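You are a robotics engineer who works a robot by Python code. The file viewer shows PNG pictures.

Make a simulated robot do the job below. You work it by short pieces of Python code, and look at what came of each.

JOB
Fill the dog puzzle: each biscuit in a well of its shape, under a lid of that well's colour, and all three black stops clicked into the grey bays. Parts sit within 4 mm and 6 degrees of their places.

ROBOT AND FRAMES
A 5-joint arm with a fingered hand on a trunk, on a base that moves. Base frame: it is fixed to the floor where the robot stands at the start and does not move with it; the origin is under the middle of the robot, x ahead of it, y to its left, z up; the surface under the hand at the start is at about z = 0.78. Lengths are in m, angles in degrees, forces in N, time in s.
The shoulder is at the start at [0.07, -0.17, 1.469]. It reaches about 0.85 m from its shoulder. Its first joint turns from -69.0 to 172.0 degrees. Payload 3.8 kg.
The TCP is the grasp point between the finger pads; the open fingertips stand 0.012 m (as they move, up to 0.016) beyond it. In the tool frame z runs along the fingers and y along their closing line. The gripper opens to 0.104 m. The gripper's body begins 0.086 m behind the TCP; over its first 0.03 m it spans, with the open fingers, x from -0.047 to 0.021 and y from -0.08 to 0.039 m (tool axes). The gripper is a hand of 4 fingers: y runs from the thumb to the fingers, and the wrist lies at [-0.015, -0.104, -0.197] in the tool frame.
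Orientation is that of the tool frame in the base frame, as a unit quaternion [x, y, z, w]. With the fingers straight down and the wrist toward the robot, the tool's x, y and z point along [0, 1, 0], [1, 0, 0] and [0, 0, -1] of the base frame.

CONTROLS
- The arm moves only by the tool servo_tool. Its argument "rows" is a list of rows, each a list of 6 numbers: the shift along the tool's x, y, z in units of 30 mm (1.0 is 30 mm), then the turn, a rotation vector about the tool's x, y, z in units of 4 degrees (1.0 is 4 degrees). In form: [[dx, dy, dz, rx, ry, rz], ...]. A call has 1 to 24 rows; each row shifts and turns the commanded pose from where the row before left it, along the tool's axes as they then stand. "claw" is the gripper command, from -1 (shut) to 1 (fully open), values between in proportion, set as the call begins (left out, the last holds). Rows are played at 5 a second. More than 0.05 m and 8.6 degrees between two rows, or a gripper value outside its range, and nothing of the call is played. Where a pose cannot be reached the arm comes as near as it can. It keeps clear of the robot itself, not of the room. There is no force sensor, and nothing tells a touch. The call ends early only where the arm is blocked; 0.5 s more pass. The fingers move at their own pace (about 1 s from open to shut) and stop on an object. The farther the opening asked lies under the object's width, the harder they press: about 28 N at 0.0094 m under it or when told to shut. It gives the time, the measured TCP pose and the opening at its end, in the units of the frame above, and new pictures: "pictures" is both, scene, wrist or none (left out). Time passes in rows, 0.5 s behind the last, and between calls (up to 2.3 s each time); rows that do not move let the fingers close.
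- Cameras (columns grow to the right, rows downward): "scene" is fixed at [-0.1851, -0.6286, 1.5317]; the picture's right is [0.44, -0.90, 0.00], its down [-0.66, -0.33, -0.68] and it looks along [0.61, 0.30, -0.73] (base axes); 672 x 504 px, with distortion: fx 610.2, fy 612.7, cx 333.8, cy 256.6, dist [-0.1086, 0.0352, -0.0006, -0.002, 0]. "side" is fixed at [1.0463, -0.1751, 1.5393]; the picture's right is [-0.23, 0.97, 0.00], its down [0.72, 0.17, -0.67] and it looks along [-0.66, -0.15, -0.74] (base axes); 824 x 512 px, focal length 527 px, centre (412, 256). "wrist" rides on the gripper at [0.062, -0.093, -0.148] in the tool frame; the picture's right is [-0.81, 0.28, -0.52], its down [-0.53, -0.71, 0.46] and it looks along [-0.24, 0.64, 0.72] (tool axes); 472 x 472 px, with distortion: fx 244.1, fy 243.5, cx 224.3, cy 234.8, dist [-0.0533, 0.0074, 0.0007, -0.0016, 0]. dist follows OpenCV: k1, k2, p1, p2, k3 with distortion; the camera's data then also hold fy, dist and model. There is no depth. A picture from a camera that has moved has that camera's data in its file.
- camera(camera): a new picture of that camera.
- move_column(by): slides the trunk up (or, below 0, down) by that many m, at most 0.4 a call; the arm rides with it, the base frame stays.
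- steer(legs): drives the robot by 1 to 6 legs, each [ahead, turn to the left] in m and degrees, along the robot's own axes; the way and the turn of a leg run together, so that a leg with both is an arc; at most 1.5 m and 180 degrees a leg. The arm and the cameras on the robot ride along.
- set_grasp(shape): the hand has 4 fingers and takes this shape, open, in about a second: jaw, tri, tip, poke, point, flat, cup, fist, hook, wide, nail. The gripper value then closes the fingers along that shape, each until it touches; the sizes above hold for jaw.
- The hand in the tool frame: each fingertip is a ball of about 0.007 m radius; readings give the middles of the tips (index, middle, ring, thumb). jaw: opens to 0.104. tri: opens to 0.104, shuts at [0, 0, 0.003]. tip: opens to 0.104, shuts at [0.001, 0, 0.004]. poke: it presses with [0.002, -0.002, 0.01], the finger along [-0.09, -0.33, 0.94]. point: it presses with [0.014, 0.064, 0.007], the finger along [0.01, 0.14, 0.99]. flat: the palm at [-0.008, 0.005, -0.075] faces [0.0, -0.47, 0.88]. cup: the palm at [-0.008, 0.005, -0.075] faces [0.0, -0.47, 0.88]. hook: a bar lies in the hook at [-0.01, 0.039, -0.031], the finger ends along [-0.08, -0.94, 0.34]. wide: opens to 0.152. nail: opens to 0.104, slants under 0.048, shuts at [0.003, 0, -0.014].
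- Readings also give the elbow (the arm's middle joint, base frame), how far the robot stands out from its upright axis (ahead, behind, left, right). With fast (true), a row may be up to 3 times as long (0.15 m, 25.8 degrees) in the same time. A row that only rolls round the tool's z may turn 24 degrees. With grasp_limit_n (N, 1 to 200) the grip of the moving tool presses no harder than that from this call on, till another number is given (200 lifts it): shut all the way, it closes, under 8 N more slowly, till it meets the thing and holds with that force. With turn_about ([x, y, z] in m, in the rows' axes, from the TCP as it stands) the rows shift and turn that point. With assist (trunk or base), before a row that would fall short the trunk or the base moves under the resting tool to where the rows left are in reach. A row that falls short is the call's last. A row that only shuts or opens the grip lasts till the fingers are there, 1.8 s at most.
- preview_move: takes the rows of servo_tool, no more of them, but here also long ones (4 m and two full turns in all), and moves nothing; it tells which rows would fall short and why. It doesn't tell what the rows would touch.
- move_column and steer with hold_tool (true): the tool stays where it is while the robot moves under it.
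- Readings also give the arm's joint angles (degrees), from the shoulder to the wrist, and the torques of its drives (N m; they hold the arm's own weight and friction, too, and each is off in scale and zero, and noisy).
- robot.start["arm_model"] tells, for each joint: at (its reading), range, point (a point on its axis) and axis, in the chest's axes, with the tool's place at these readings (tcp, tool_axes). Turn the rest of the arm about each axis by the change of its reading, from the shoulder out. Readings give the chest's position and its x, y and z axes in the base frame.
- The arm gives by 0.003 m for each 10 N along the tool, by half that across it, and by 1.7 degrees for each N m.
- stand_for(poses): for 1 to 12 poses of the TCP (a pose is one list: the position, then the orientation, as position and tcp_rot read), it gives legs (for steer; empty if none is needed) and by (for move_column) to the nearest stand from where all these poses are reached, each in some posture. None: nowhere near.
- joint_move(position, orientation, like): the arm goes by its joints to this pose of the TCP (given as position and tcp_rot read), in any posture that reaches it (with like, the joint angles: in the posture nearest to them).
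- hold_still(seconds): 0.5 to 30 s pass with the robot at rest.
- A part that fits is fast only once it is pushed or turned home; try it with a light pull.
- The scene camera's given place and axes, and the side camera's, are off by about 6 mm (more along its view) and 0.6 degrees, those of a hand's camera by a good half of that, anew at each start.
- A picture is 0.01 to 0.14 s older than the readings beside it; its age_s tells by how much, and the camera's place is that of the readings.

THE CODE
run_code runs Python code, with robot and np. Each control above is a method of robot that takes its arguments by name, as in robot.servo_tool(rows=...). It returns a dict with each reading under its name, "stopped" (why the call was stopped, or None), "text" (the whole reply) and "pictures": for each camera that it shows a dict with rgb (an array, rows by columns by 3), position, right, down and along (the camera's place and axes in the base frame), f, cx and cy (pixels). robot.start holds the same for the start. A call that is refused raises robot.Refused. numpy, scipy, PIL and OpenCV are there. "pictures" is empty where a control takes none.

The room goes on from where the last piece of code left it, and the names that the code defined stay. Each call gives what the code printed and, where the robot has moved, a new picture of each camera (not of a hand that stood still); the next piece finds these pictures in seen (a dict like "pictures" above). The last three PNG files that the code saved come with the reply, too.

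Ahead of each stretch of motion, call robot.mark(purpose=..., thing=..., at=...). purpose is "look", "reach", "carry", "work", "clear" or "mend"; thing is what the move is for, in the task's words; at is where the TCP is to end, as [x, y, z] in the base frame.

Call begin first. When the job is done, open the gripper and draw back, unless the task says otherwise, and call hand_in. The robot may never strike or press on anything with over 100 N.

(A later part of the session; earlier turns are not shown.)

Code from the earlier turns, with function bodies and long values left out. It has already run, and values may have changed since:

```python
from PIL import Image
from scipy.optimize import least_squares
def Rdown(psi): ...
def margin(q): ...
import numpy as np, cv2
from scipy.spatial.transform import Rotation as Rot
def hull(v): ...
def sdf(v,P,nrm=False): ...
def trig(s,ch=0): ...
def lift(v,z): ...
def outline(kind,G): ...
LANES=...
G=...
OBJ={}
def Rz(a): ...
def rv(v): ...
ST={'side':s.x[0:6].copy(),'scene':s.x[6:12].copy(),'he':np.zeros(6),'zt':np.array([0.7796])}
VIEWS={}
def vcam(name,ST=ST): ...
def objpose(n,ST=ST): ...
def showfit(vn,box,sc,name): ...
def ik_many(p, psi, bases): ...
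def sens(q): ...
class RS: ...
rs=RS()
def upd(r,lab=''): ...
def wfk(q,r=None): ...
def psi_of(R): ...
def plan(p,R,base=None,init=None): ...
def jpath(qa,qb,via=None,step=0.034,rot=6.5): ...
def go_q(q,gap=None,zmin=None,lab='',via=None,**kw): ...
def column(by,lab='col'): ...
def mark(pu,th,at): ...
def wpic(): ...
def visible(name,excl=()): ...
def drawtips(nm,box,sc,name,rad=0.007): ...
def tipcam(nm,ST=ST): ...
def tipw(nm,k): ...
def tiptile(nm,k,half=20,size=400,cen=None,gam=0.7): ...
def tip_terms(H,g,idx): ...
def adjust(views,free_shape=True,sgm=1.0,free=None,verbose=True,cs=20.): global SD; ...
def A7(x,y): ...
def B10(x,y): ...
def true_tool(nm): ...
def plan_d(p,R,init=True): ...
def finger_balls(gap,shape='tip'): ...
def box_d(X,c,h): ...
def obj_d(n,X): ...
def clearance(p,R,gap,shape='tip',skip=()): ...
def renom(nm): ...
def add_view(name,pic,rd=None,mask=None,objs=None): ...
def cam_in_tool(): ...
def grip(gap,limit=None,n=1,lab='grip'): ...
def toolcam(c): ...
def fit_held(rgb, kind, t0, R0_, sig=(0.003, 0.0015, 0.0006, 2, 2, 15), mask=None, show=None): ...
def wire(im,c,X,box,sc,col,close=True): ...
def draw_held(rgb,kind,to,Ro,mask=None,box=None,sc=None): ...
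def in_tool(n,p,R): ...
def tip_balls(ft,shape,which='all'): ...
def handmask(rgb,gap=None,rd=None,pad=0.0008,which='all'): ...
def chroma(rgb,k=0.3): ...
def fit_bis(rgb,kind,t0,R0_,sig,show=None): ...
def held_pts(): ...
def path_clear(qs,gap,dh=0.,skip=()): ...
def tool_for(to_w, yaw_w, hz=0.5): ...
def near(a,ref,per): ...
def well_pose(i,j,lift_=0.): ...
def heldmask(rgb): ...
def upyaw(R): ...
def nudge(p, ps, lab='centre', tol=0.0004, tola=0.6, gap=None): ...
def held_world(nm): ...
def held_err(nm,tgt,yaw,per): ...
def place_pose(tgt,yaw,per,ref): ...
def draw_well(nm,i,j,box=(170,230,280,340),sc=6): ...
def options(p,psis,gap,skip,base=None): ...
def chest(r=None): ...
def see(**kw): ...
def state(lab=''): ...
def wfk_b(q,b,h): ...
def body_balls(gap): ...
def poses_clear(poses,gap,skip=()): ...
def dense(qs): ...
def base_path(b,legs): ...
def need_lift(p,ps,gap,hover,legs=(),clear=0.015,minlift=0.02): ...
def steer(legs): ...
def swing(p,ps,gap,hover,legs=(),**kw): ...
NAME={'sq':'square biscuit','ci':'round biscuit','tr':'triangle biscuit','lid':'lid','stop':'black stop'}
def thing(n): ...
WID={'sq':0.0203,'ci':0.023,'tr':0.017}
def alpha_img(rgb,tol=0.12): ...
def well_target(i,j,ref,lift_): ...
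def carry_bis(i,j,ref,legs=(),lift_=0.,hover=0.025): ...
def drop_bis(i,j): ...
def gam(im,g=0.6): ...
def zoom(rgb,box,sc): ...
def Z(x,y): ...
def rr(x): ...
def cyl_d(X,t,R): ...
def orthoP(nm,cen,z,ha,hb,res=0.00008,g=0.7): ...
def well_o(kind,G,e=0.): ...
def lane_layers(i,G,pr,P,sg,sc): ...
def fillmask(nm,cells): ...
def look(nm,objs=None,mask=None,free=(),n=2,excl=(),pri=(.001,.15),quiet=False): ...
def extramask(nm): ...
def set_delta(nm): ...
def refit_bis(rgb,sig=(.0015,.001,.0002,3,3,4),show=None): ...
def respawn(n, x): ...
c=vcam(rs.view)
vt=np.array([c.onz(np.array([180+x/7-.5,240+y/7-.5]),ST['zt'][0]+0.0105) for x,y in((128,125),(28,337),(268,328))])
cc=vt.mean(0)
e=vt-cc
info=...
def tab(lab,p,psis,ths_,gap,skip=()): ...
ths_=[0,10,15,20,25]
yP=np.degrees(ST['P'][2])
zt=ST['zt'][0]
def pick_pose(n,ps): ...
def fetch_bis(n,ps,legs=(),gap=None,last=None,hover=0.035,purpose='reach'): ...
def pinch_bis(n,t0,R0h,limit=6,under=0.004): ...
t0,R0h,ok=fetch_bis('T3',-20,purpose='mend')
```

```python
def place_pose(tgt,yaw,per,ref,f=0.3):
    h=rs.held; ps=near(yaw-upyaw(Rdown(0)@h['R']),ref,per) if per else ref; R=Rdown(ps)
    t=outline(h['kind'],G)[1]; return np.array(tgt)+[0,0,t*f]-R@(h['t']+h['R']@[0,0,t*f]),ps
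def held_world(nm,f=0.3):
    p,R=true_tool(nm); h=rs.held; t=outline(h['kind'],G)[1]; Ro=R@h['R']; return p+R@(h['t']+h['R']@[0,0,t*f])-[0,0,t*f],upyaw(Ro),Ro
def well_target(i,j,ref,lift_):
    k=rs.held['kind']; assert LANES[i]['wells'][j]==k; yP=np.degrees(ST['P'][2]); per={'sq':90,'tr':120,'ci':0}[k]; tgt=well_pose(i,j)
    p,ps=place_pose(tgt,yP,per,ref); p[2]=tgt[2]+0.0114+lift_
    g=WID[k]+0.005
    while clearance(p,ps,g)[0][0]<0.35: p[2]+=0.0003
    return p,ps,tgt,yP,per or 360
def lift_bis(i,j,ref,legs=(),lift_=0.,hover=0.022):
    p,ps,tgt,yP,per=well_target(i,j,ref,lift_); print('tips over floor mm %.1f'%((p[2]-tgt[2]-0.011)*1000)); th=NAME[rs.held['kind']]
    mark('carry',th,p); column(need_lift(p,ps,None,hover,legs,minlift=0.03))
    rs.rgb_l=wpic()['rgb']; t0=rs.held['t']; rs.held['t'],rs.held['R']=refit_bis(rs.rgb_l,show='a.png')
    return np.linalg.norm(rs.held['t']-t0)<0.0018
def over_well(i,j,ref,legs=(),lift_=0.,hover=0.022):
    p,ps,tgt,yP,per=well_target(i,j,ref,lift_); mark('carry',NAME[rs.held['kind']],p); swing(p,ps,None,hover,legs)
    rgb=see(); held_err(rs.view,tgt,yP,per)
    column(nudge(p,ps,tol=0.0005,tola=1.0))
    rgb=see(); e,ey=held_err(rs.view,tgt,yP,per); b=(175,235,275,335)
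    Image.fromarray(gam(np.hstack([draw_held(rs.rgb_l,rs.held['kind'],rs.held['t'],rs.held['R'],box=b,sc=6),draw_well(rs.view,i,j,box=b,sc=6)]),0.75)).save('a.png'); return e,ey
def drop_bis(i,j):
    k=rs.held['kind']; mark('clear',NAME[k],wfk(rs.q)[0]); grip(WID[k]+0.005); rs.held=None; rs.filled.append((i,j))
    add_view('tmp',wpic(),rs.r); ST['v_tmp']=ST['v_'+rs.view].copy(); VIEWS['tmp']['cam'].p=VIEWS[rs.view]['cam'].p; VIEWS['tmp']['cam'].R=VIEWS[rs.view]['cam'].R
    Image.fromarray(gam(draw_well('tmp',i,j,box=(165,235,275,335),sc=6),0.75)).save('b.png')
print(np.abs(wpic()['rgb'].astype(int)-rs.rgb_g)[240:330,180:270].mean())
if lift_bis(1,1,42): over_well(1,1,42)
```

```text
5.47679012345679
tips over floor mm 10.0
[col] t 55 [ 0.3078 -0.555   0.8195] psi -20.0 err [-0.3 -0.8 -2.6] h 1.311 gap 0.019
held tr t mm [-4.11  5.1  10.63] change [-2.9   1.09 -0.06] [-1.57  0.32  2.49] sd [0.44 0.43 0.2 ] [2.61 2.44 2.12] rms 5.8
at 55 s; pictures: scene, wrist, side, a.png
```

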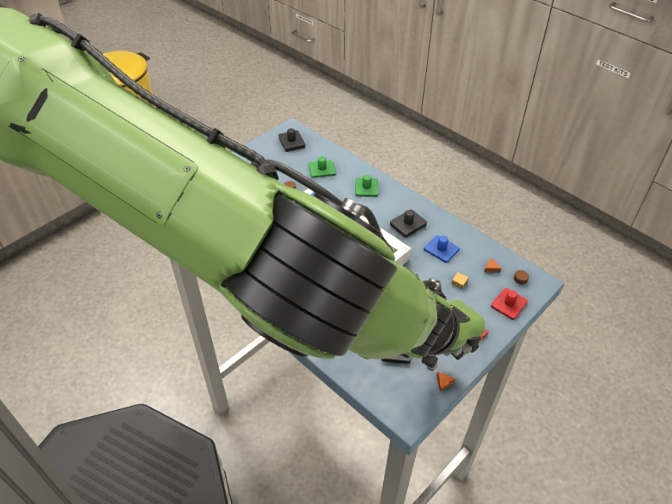

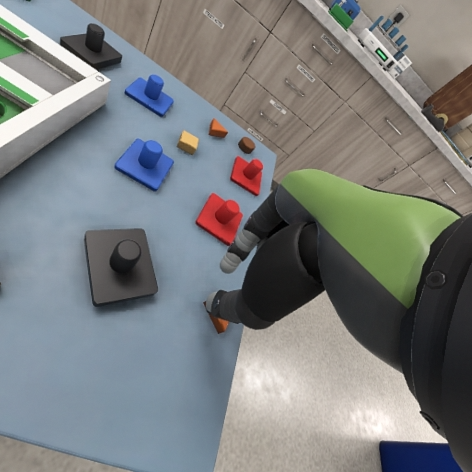

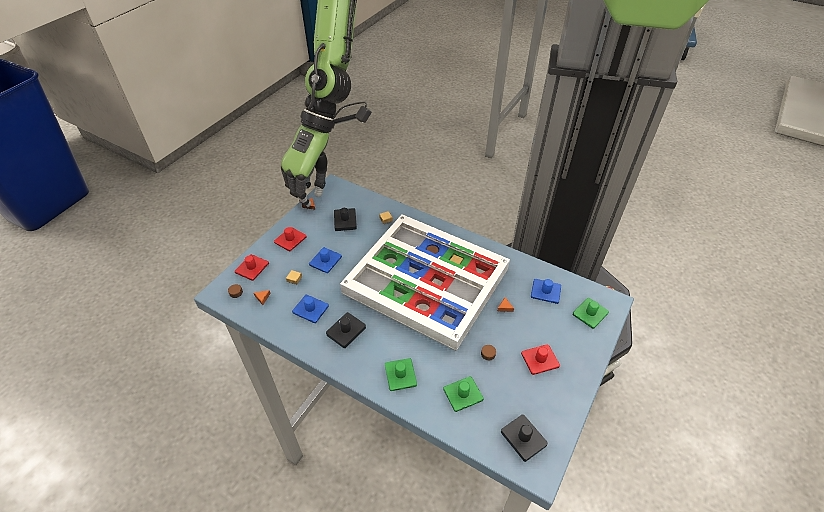

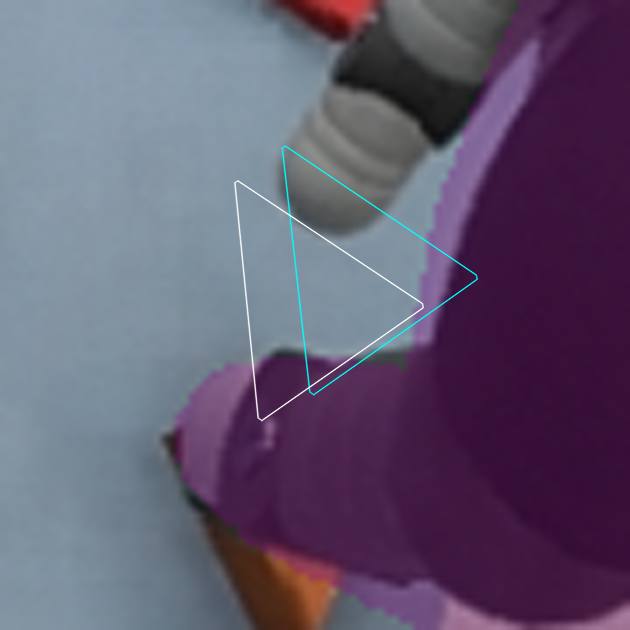

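```python
rs.held=None
pic=robot.camera(camera='scene')['pictures']['scene']; add_view('sceneT3',pic,objs=['T3']); c=vcam('sceneT3')
f=pic['rgb'].astype(float); m=(f[...,0]-f[...,2]>70); m[:365]=0; m[400:]=0; m[:,:425]=0; m[:,470:]=0
iy,ix=np.nonzero(m); X=c.onz(np.c_[ix,iy].astype(float),ST['zt'][0]+0.008)[:,:2]; cc=X.mean(0); e=X-cc; a=np.angle(np.sum((e[:,0]+1j*e[:,1])**3))/3
respawn('T3',[cc[0],cc[1],a]); OBJ['T3']['gone']=True; see(); OBJ['T3']['gone']=False
for i in range(6): info=adjust(['sceneT3'],False,1.5 if i<2 else 1,free=['T3'],verbose=False)
print(ST['T3'][:2],np.degrees(ST['T3'][2]),info); showfit('sceneT3',(420,355,475,405),10,'a.png')
a=np.degrees(ST['T3'][2]); tab('T3',np.r_[ST['T3'][:2],zt+0.011],[near(a,0,120)+k for k in(-120,0,120)],[0,5,10,15],0.036,['T3'])
tab('w11',well_pose(1,1,0.021),yP+np.array([0,120]),[0,5,10,15,18],0.03)
```

```text
w24 K3:7 R2:6 R3:6 B2:6 B3:6 C2:5 S1:7 T2:8 P2:8 | true [ 0.3072 -0.5539  0.8223] psi -20.00 -cmd [-0.9  0.3  0.2] [-0.22  0.22  0.01]
[ 0.2929 -0.5709] -59.15114384431833 []
T3 psi -179  (38.4, 'R3')
T3 psi -59 15:(h1.44 m36 s3.4) (33.8, 'K3')
T3 psi 61 0:(h1.19 m2 s1.1) 5:(h1.21 m0 s1.1) (23.4, 'K3')
w11 psi -18 5:(h1.22 m0 s0.3) 10:(h1.23 m2 s0.3) 15:(h1.25 m6 s0.6) 18:(h1.42 m38 s3.1) (-0.2, 'P')
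w11 psi 102 0:(h1.11 m12 s2.2) 5:(h1.17 m7 s1.3) 10:(h1.21 m2 s0.9) (0.2, 'P')
at 55 s; pictures: a.png
```

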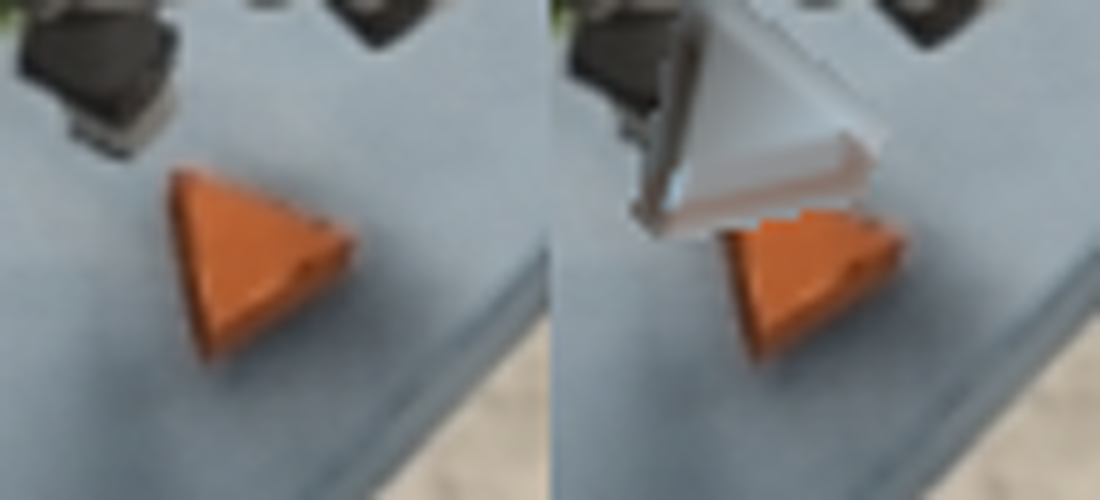

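```python
VIEWS['sceneT3']['objs']=['T3']
for i in range(6): info=adjust(['sceneT3'],False,1.5 if i<2 else 1,free=['T3'],verbose=False)
print(ST['T3'][:2],np.degrees(ST['T3'][2]),info); showfit('sceneT3',(420,355,475,405),6,'a.png')
a=np.degrees(ST['T3'][2]); ths_=[-20,-15,-10,-5,0,5,10,15,20,25]
def tab(lab,p,psis,ths_,gap,skip=(),shape=None,bxy=(0,0)):
    for ps in psis:
        H,Q=ik_many(p,ps,[[bxy[0],bxy[1],t_] for t_ in ths_])
        if not np.isnan(H).all(): print(lab,'psi %.0f'%ps,' '.join('%d:(h%.2f m%.0f s%.1f)'%(t_,h,margin(q),np.linalg.norm(sens(q)[:2])) for t_,h,q in zip(ths_,H,Q) if not np.isnan(h)),clearance(p,ps,gap,shape or rs.r['shape'],skip)[0])
for n in('T3','T2','T1'):
    a=np.degrees(ST[n][2]); tab(n,np.r_[ST[n][:2],zt+0.011],[near(a,0,120)+k for k in(-120,0,120)],ths_,0.034,[n],'tri')
for i,j in((1,1),(2,0),(0,2)): tab('w%d%d'%(i,j),well_pose(i,j,0.021),yP+np.array([0,120]),ths_,0.022,(),'tri')
print(plan(np.r_[ST['T3'][:2],zt+0.011],near(np.degrees(ST['T3'][2]),60,120)))
```

```text
[ 0.2924 -0.5708] -59.81223000610138 [('sceneT3', 'T3', None, 6.9)]
T3 psi -60 15:(h1.44 m36 s3.1) (34.3, 'K3')
T3 psi 60 -20:(h1.03 m17 s2.8) -15:(h1.09 m10 s1.7) -10:(h1.14 m6 s1.4) -5:(h1.17 m4 s1.2) 0:(h1.19 m2 s1.1) 5:(h1.21 m1 s1.1) (19.4, 'K3')
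T2 psi 25 5:(h1.00 m17 s3.5) 10:(h1.06 m15 s2.5) 15:(h1.09 m14 s2.2) 20:(h1.12 m13 s2.2) 25:(h1.14 m13 s2.3) (18.0, 'R2')
T1 psi 72 10:(h1.00 m11 s3.7) 15:(h1.10 m22 s1.6) 20:(h1.16 m15 s1.1) 25:(h1.20 m11 s0.9) (-6.8, 'P')
w11 psi -18 5:(h1.22 m0 s0.3) 10:(h1.23 m2 s0.3) 15:(h1.25 m6 s0.6) 20:(h1.39 m32 s3.6) (-0.0, 'P')
w11 psi 102 0:(h1.11 m12 s2.2) 5:(h1.17 m7 s1.3) 10:(h1.21 m2 s0.9) (-0.2, 'P')
w20 psi -18 20:(h1.27 m2 s0.3) 25:(h1.29 m6 s0.7) (-0.0, 'P')
w20 psi 102 5:(h1.08 m14 s2.5) 10:(h1.15 m7 s1.5) 15:(h1.19 m3 s1.1) (-0.2, 'P')
w02 psi -18 20:(h1.24 m7 s1.5) (-0.0, 'P')
w02 psi 102 5:(h1.09 m10 s3.0) 10:(h1.17 m12 s1.4) 15:(h1.21 m6 s1.0) 20:(h1.25 m1 s0.7) (-0.2, 'P')
(array([-64.0707,  98.7218,  60.3821,  61.5234,  45.901 ]), np.float64(1.1915928507747762))
at 55 s; pictures: a.png
```

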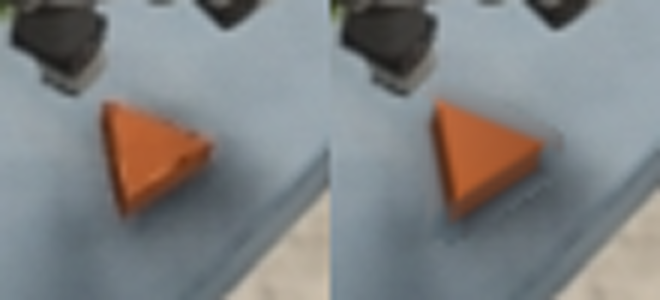

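```python
mark('mend','triangle biscuit',np.r_[ST['T3'][:2],zt+0.011])
r=upd(robot.set_grasp(shape='tri'),'shape'); print(r['fingertips'])
ps=near(np.degrees(ST['T3'][2]),60,120); p=np.r_[ST['T3'][:2],zt+0.0108]
q,h=plan(p-rs.dp0,ps); qs=jpath(rs.q,q); print([round(float(wfk(x)[0][2]),3) for x in qs],poses_clear([wfk(x) for x in dense(qs)],0.07),poses_clear([wfk(x) for x in dense(qs)[:6]],0.1))
swing(p,ps,0.032,0.03); print(rs.r['fingertips'])
rgb=see(); drawtips(rs.view,(165,200,305,350),6,'a.png')
```

```text
[[0.0082, 0.0553, 0.004], [-0.0088, 0.0507, 0.0035], [-0.0246, -0.0065, -0.0559], [-0.0001, -0.0588, 0.0018]]
[0.822, 0.823, 0.825, 0.828, 0.832, 0.836, 0.842, 0.849, 0.856, 0.865, 0.874, 0.884, 0.895, 0.904, 0.91, 0.912] (np.float64(0.029109971854562322), 'table') (np.float64(0.016881293532873633), 'R3')
[swing] t 59 [ 0.2921 -0.5702  0.9109] psi 60.2 err [-0.4  0.3 -1. ] h 1.311 gap 0.0332
[col] t 61 [ 0.2916 -0.5712  0.8229] psi 60.1 err [-0.9 -0.7  1. ] h 1.221 gap 0.0332
[[0.0091, 0.0229, 0.0039], [-0.0081, 0.0235, 0.0035], [-0.0246, -0.0073, -0.0555], [-0.0004, -0.0241, 0.003]]
  w25 K1:9 K3:8 G3:12 R1:10 S2:11 T3:9 P0:8 P1:8 P2:9 | true [ 0.2918 -0.5707  0.822 ] psi 59.96 -cmd [-0.7 -0.2  0.2] [-0.06  0.02 -0.22]
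at 61 s; pictures: scene, wrist, side, a.png
```

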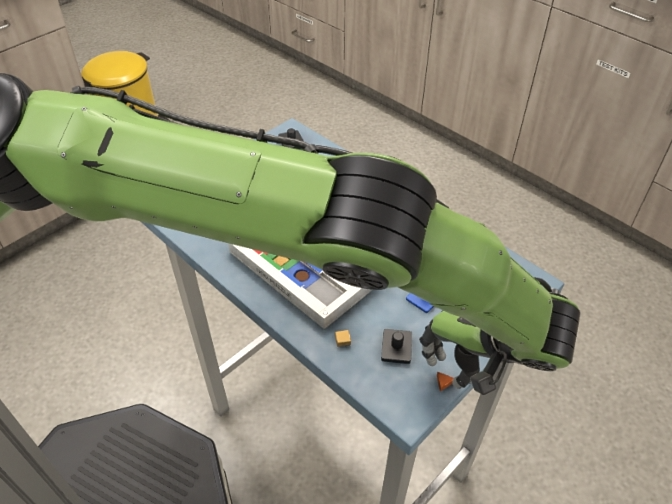

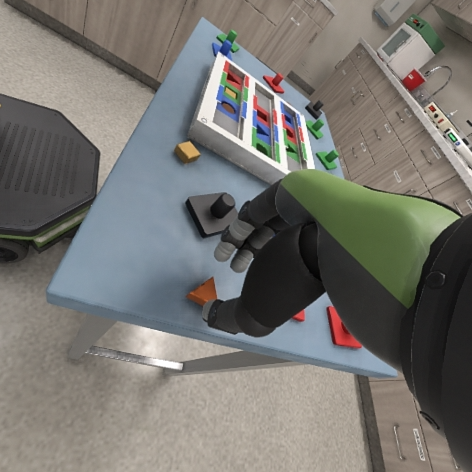

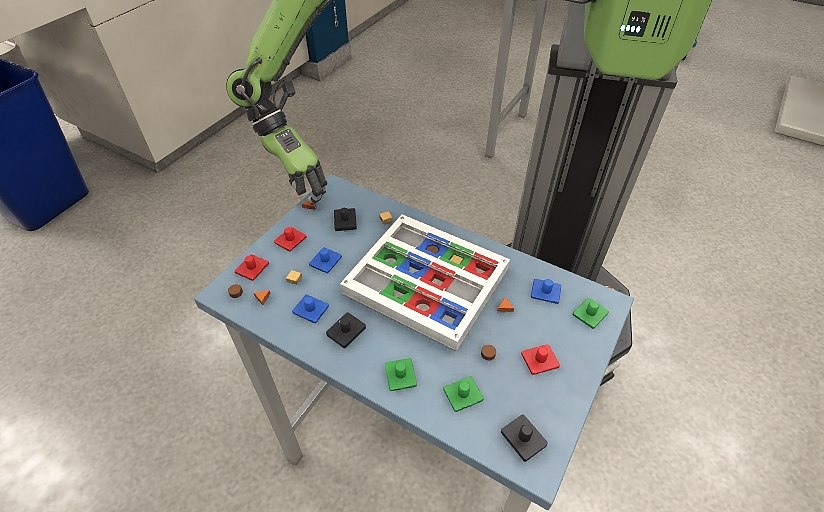

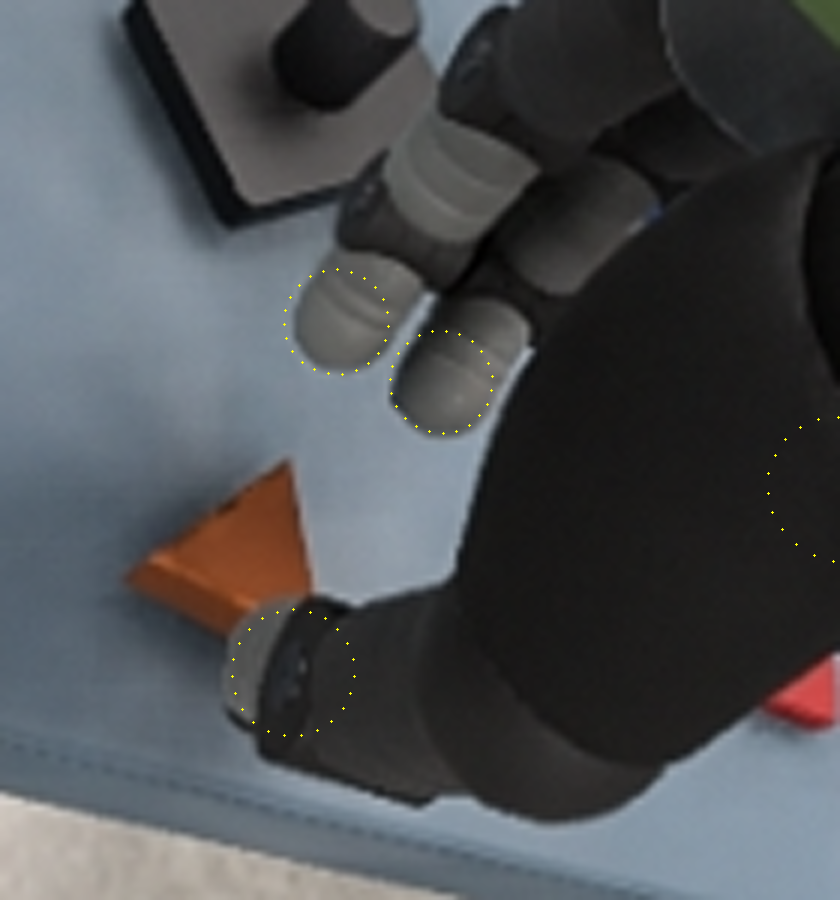

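```python
def pick_pose(n,ps):
    k=OBJ[n]['kind']; zt=ST['zt'][0]; c=np.r_[ST[n][:2],zt+0.0106]
    if k=='sq': ps=near(np.degrees(ST[n][2]),ps,90)
    if k=='tr': ps=near(np.degrees(ST[n][2]),ps,120)
    return c,ps
WID['tr']=0.016
for i in range(3): adjust([rs.view,'sceneT3'],False,free=['T3'],verbose=False)
print(ST['T3'][:2],np.degrees(ST['T3'][2]))
p,ps=pick_pose('T3',60); mark('mend','triangle biscuit',p); column(nudge(p,ps,tol=0.0013,tola=1.5))
see(); pT,RT=true_tool(rs.view); t0,R0h=in_tool('T3',pT,RT); print(t0)
def pinch_bis(n,t0,R0h,limit=5,under=0.0045):
    k=OBJ[n]['kind']; grip(WID[k]-under,limit); rgb=wpic()['rgb']; rs.rgb_g=rgb
    t,R=fit_bis(rgb,k,t0,R0h,(.002,.002,.0001,.5,.5,0.01 if k=='ci' else 10),'a.png'); rs.held=dict(kind=k,t=t,R=R,n=n); OBJ[n]['gone']=True
if abs(t0[0])<0.002 and t0[2]<0.0117: pinch_bis('T3',t0,R0h)
```

```text
[ 0.2925 -0.5708] -59.5715863506132
correction mm [ 0.69 -0.04] deg 0.46
[col] t 62 [ 0.2916 -0.5698  0.792 ] psi 60.1 err [-0.9  0.7  0.1] h 1.191 gap 0.0332
  w26 K1:10 K3:8 G2:10 G3:14 S2:11 T3:10 P0:8 P1:9 P2:10 | true [ 0.292  -0.5702  0.793 ] psi 60.03 -cmd [-0.4  0.3  1.1] [-0.01  0.04 -0.16]
[-0.0007 -0.0003  0.011 ]
[grip] t 63 [ 0.2913 -0.5698  0.7923] psi 60.1 err [-1.2  0.7  0.4] h 1.191 gap 0.0145
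[0.0088, 0.0148, 0.0046] [-0.0092, 0.0139, 0.004] [0.0004, -0.0147, 0.003]
held tr t mm [ 0.1  -0.35 11.01] change [ 0.77 -0.11  0.01] [-0.23  0.19 -1.38] sd [0.23 0.27 0.1 ] [0.45 0.49 0.52] rms 5.0
at 63 s; pictures: scene, wrist, side, a.png
```

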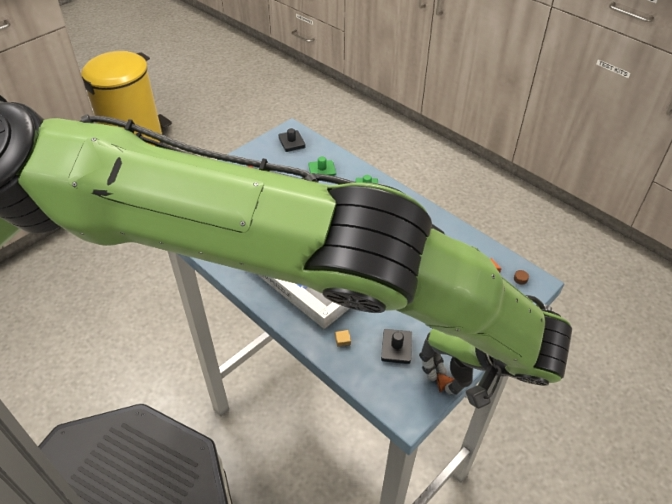

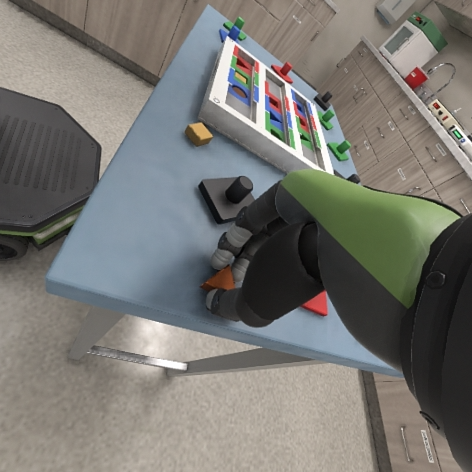

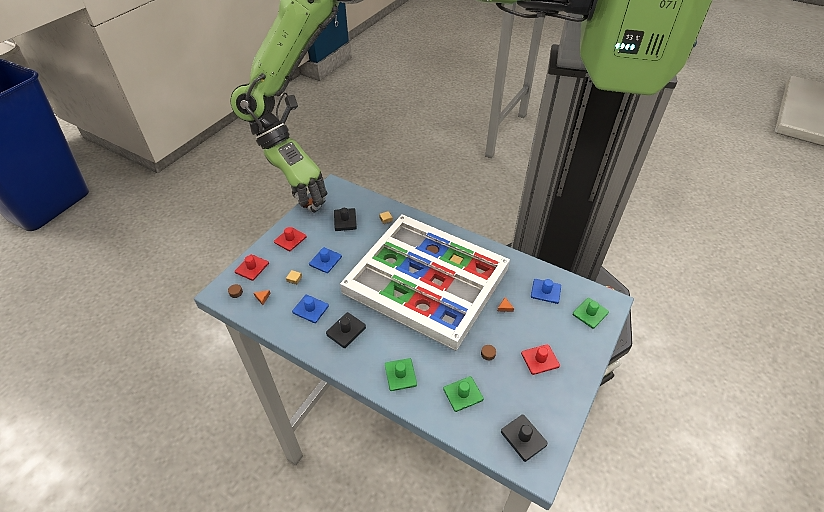

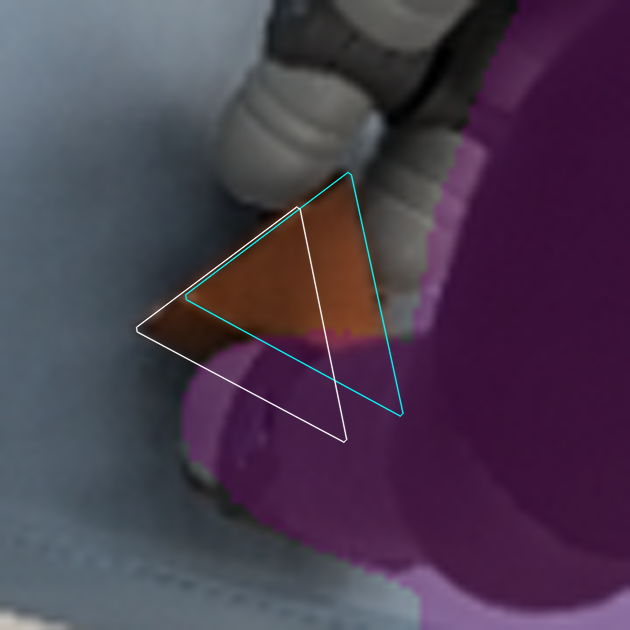

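```python
t,R=refit_bis(wpic()['rgb'],(.002,.002,.0001,1,1,5))
if np.linalg.norm(t-rs.held['t'])<0.001:
    rs.held['t'],rs.held['R']=t,R
    if lift_bis(1,1,102): over_well(1,1,102)
```

```text
held tr t mm [ 0.19 -0.3  11.02] change [ 0.01 -0.02  0.01] [-0.65  0.75 -0.36] sd [0.23 0.27 0.1 ] [0.7  0.9  0.54] rms 5.0
tips over floor mm 8.5
[col] t 64 [ 0.2916 -0.57    0.8217] psi 60.1 err [-0.9  0.5 -0.2] h 1.221 gap 0.0138
held tr t mm [ 0.33  0.5  11.  ] change [-0.18  1.04  0.01] [2.01 2.61 0.65] sd [0.28 0.32 0.2 ] [1.67 1.91 0.77] rms 6.8
[swing] t 67 [ 0.4244 -0.3166  0.932 ] psi 100.6 err [0.1 0.4 0.3] h 1.221 gap 0.0138
[col] t 69 [ 0.4239 -0.3167  0.8413] psi 100.4 err [-0.4  0.3  1.6] h 1.129 gap 0.0138
  w27 G2:7 B1:9 P0:7 P1:9 P2:6 | true [ 0.4243 -0.3173  0.8412] psi 100.35 -cmd [-0.1 -0.3  1.5] [ 0.03 -0.07 -0.33]
held - target (across, along, up) mm [ 0.03  0.01 30.88] yaw -0.33 tilt 3.6
correction mm [-0.02  0.  ] deg 0.33
[col] t 70 [ 0.4247 -0.3157  0.8186] psi 100.4 err [0.4 1.4 0.9] h 1.107 gap 0.0141
  w28 G2:7 G3:9 B1:9 P0:7 P1:9 P2:7 | true [ 0.4238 -0.3162  0.8198] psi 100.39 -cmd [-0.5  0.9  2. ] [ 0.13  0.07 -0.28]
held - target (across, along, up) mm [-0.81  0.97  9.43] yaw -0.28 tilt 3.7
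at 70 s; pictures: scene, wrist, side, a.png
```

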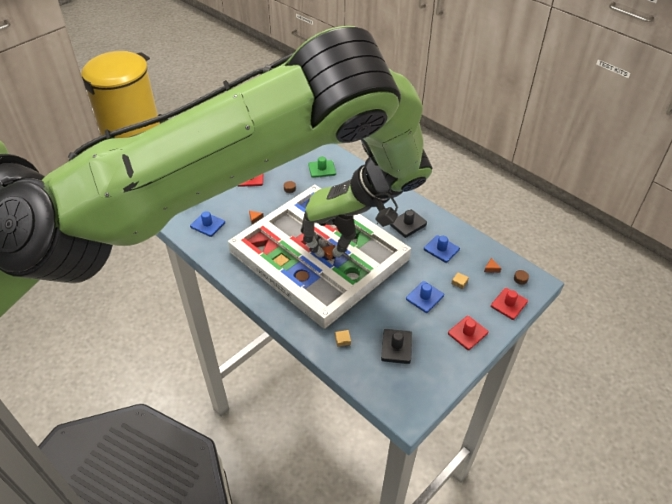

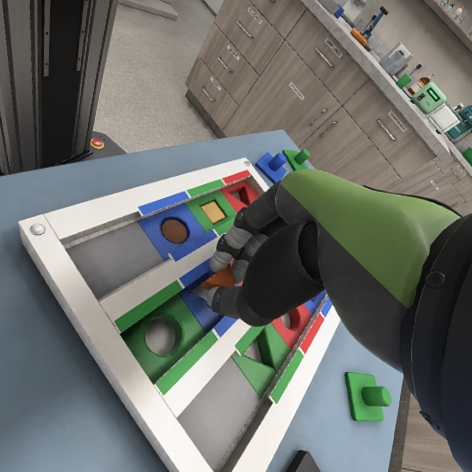

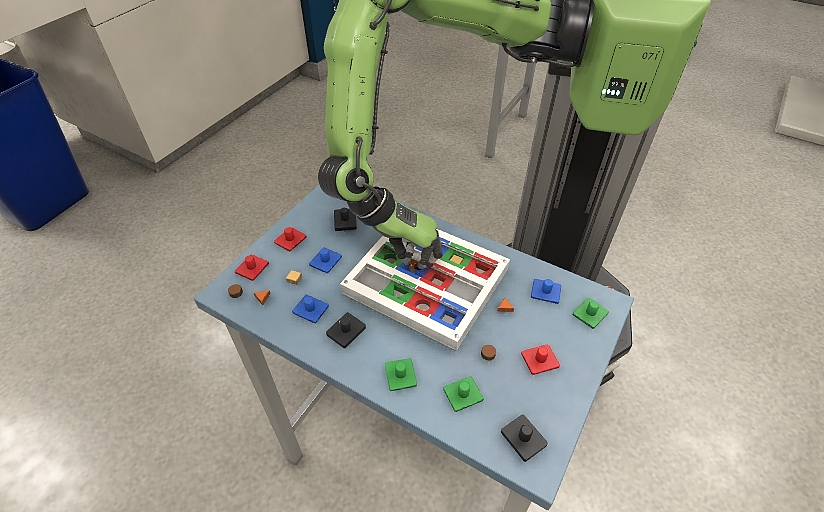

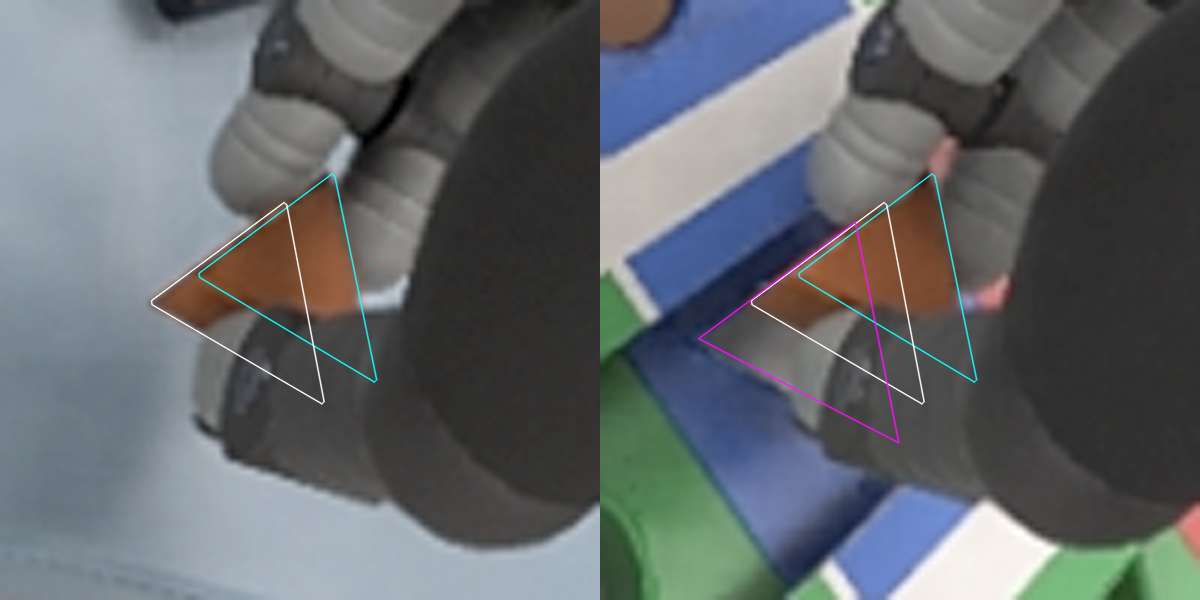

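```python
def ik5(pt_tool,target,Rt,q_init,wrot=(0.02,0.02,0.1)):
    # commanded joints that put a tool point at target, trunk fixed; the leftover goes into a small lean
    def f(q):
        p,R=wfk(q); return np.r_[(p+R@pt_tool-target)*1000,np.degrees(Rot.from_matrix(Rt.T@R).as_rotvec())*np.array(wrot)*5]
    s_=least_squares(f,q_init,diff_step=1e-5,x_scale=1.0); return s_.x,f(s_.x)
def trim(e_w,eyaw=0.,lab='trim',gap=None):
    # shift the held part by -e_w (base axes) and turn it by -eyaw
    h=rs.held; pt=h['t']+h['R']@[0,0,0.003] if h else np.zeros(3); p,R=wfk(rs.q)
    q,r_=ik5(pt,p+R@pt-e_w,Rz(np.radians(-eyaw))@R,rs.q); print('trim',np.round(-e_w*1000,2),round(-eyaw,2),'lean',np.round(np.degrees(Rot.from_matrix(R.T@wfk(q)[1]).as_rotvec()),2))
    go_q(q,lab=lab,gap=gap)
tgt=well_pose(1,1); yP=np.degrees(ST['P'][2]); e,ey=held_err(rs.view,tgt,yP,120)
mark('carry','triangle biscuit',wfk(rs.q)[0]); trim(objpose('P')[0]@np.r_[e[:2],0],ey)
see(); e,ey=held_err(rs.view,tgt,yP,120)
if np.linalg.norm(e[:2])<0.0006: drop_bis(1,1)
```

```text
held - target (across, along, up) mm [-0.81  0.97  9.43] yaw -0.28 tilt 3.7
trim [ 0.47 -1.17 -0.  ] 0.28 lean [ 0.01 -0.   -0.28]
[trim] t 70 [ 0.4245 -0.3174  0.8206] psi 100.9 err [-0.3  0.8  2.9] h 1.107 gap 0.0141
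  w29 G2:8 B1:10 P0:7 P1:9 P2:7 | true [ 0.4239 -0.317   0.82  ] psi 100.72 -cmd [-1.   1.1  2.2] [ 0.25  0.24 -0.24]
held - target (across, along, up) mm [-0.47  0.2   9.61] yaw 0.05 tilt 3.8
[grip] t 71 [ 0.4235 -0.3187  0.8185] psi 100.9 err [-1.2 -0.4  0.8] h 1.107 gap 0.0179
[0.0092, 0.0135, 0.0028] [-0.0079, 0.0161, 0.0044] [0.0003, -0.0171, 0.0031]
at 71 s; pictures: scene, wrist, side, b.png
```

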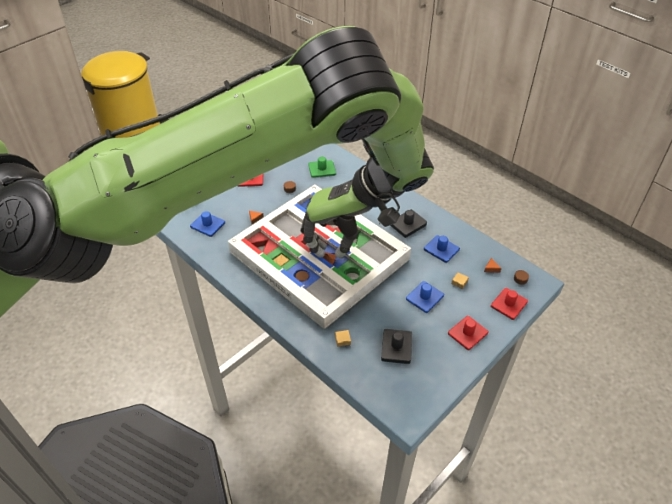

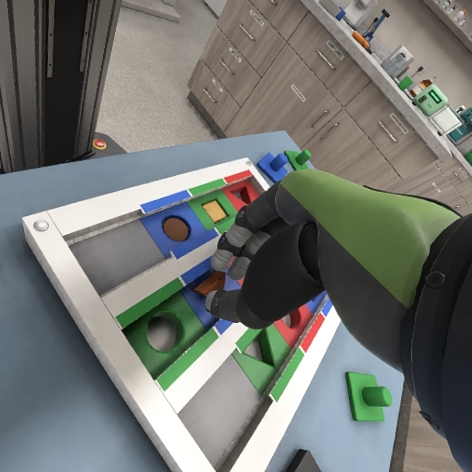

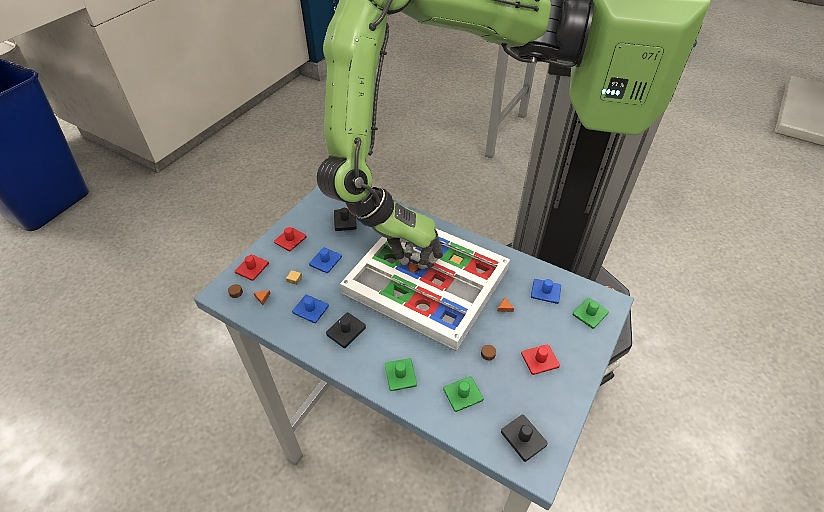

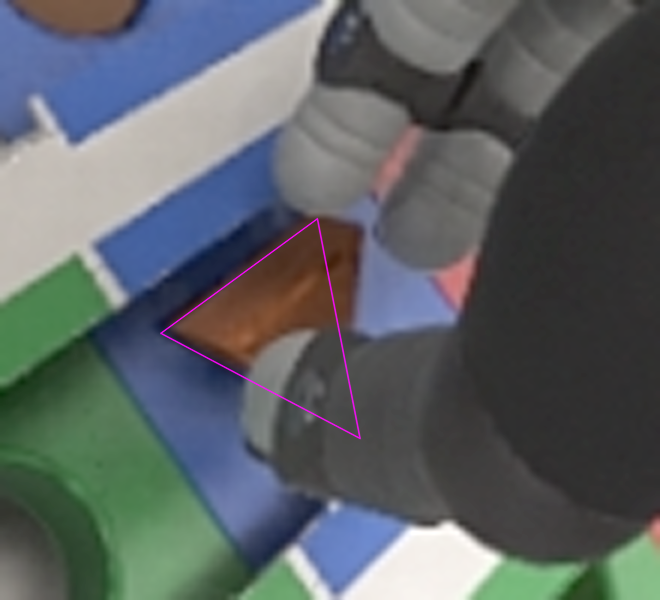

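```python
rgb=see()
sd_=robot.camera(camera='side')['pictures']['side']['rgb']; sc_=robot.camera(camera='scene')['pictures']['scene']['rgb']
Image.fromarray(np.hstack([gam(zoom(rgb,(182,255,242,315),10)),gam(zoom(sd_,(398,252,428,282),20)),gam(zoom(sc_,(315,242,345,272),20))])).save('a.png')
```

```text
w30 G2:8 B1:10 P0:7 P1:9 P2:6 | true [ 0.4241 -0.318   0.8195] psi 100.91 -cmd [-0.7  0.3  1.7] [ 0.2   0.3  -0.04]
at 71 s; pictures: a.png
```

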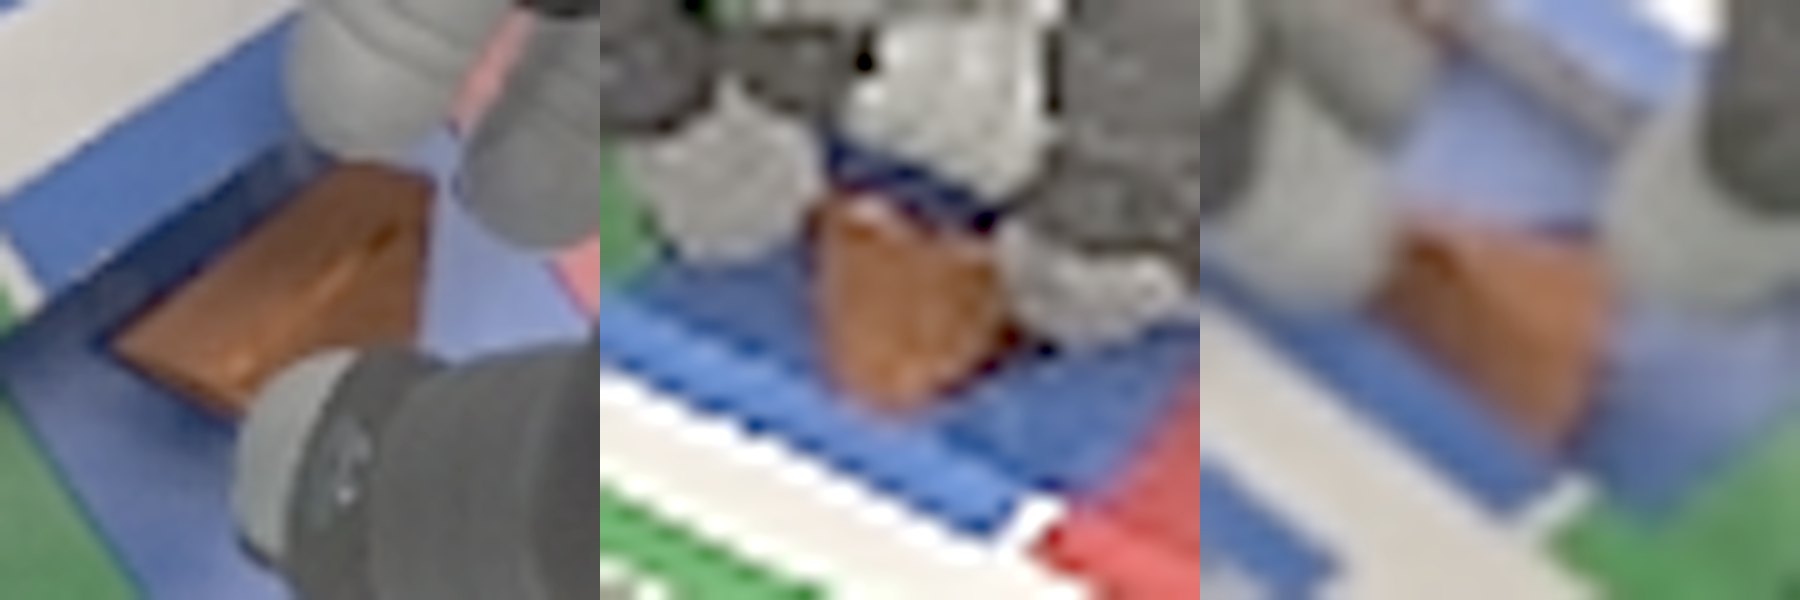

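```python
def Zp(o,s_,x,y): return np.array([o[0]+x/s_-.5,o[1]+y/s_-.5])
cw=vcam(rs.view); cs_=vcam('side0'); cc_=vcam('scene0'); V=trig(0.0275); T_=0.0105
obs=[(cw,2,0,Zp((182,255),10,112,348),.5),(cw,1,0,Zp((182,255),10,350,162),.7),(cw,1,T_,Zp((182,255),10,436,182),.5),
(cs_,2,T_,Zp((398,252),20,230,200),.9),(cs_,1,T_,Zp((398,252),20,405,250),.9),(cs_,0,T_,Zp((398,252),20,280,405),1.2),
(cc_,1,T_,Zp((315,242),20,200,215),.8),(cc_,2,T_,Zp((315,242),20,415,275),.9),(cc_,2,0,Zp((315,242),20,355,445),.8),(cc_,1,0,Zp((315,242),20,175,305),.8)]
Rp=objpose('P')[0]; wp=well_pose(1,1)
def VW(x,k,z): return wp+Rp@(x[:3]+rv(x[3:])@np.r_[V[k],z])
s_=least_squares(lambda x:np.concatenate([(c.proj(VW(x,k,z))-uv)/sg for c,k,z,uv,sg in obs]),np.zeros(6)); x=s_.x
print(np.round(s_.fun,1),np.round(x[:3]*1000,1),np.degrees(x[3:]))
for z in (0,T_): print([np.round(Rp.T@(VW(x,k,z)-wp)*1000,1) for k in range(3)])
print('well',np.round(trig(G['wtr'])*1000,1))
pT,RT=true_tool(rs.view); print([np.round(Rp.T@(pT+RT@np.array(f_)-wp)*1000,1) for f_ in rs.r['fingertips']])
Image.fromarray(draw_held(gam(rgb),'tr',RT.T@(wp+Rp@x[:3]-pT),RT.T@Rp@rv(x[3:]),box=(182,255,242,315),sc=10)).save('a.png')
```

```text
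[ 0.9  0.2 -1.6 -0.   0.8  0.7 -2.7 -3.1  2.4  0.1 -2.7  1.5 -1.9 -1.8  0.2  3.8  0.9  0.6 -3.3 -0.5] [-2.5 -3.1 -1.5] [-2.0249 36.6441  3.0535]
[array([ 10.2,  -2.5, -10.9]), array([-9.7, 10.3,  3.1]), array([ -8.1, -17.1,   3.5])]
[array([16.4, -2. , -2.5]), array([-3.5, 10.8, 11.5]), array([ -1.8, -16.6,  11.9])]
well [[ 17.9   0. ]
 [ -9.   15.5]
 [ -9.  -15.5]]
[array([-14.1,   6.3,  17.4]), array([-0.4, 16.8, 15.8]), array([26.1,  5.6, 83.6]), array([  8.4, -16.2,  17. ])]
at 71 s; pictures: a.png
```

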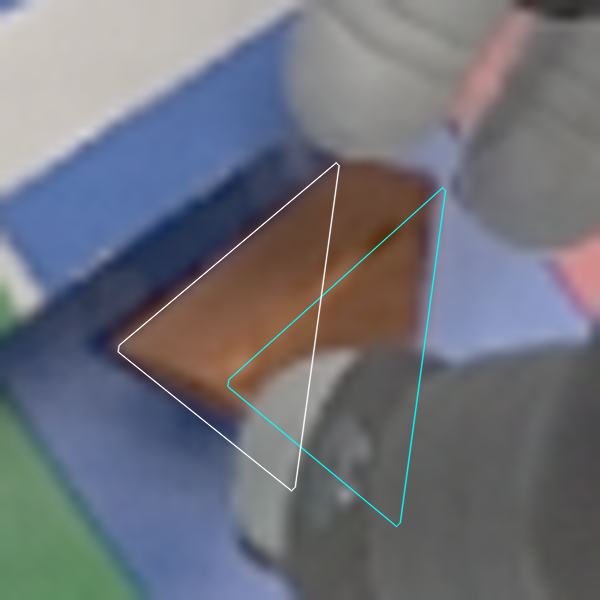

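```python
mark('mend','triangle biscuit',wfk(rs.q)[0]+[0,0,0.014]); column(0.014)
rgb=see(); sdp=robot.camera(camera='side')['pictures']['side']; scp=robot.camera(camera='scene')['pictures']['scene']
def fit_free(kind,x0,items,prior=(.004,.004,.004,.4,.4,.2),wp=None):
    # 6-dof pose of a part (puzzle axes, about wp) from colour-picked silhouettes
    x=x0.copy(); o,t=outline(kind,G); X0=np.vstack([lift(o*0.985,0),lift(o*0.985,0.0105)]); Rp=objpose('P')[0]
    def res(x):
        r=[]
        for c,pts_,sg in items:
            v=hull(c.proj(wp+(x[:3]+X0@rv(x[3:]).T)@Rp.T)); r+=list(sdf(v,np.array(pts_))/sg)
        return np.r_[r,(x-x0)/np.array(prior)]
    s_=least_squares(res,x,loss='soft_l1'); return s_.x,s_.fun
Image.fromarray(np.hstack([gam(zoom(rgb,(175,260,235,320),10)),gam(zoom(sdp['rgb'],(398,252,428,282),20)),gam(zoom(scp['rgb'],(315,242,345,272),20))])).save('a.png')
```

```text
[col] t 72 [ 0.4253 -0.3173  0.8312] psi 100.9 err [ 0.5  0.9 -0.5] h 1.121 gap 0.0209
  w31 G2:7 B1:8 P0:6 P1:9 P2:6 | true [ 0.4246 -0.3176  0.8312] psi 100.91 -cmd [-0.3  0.5 -0.6] [ 0.32  0.29 -0.05]
at 72 s; pictures: scene, wrist, side, a.png
```

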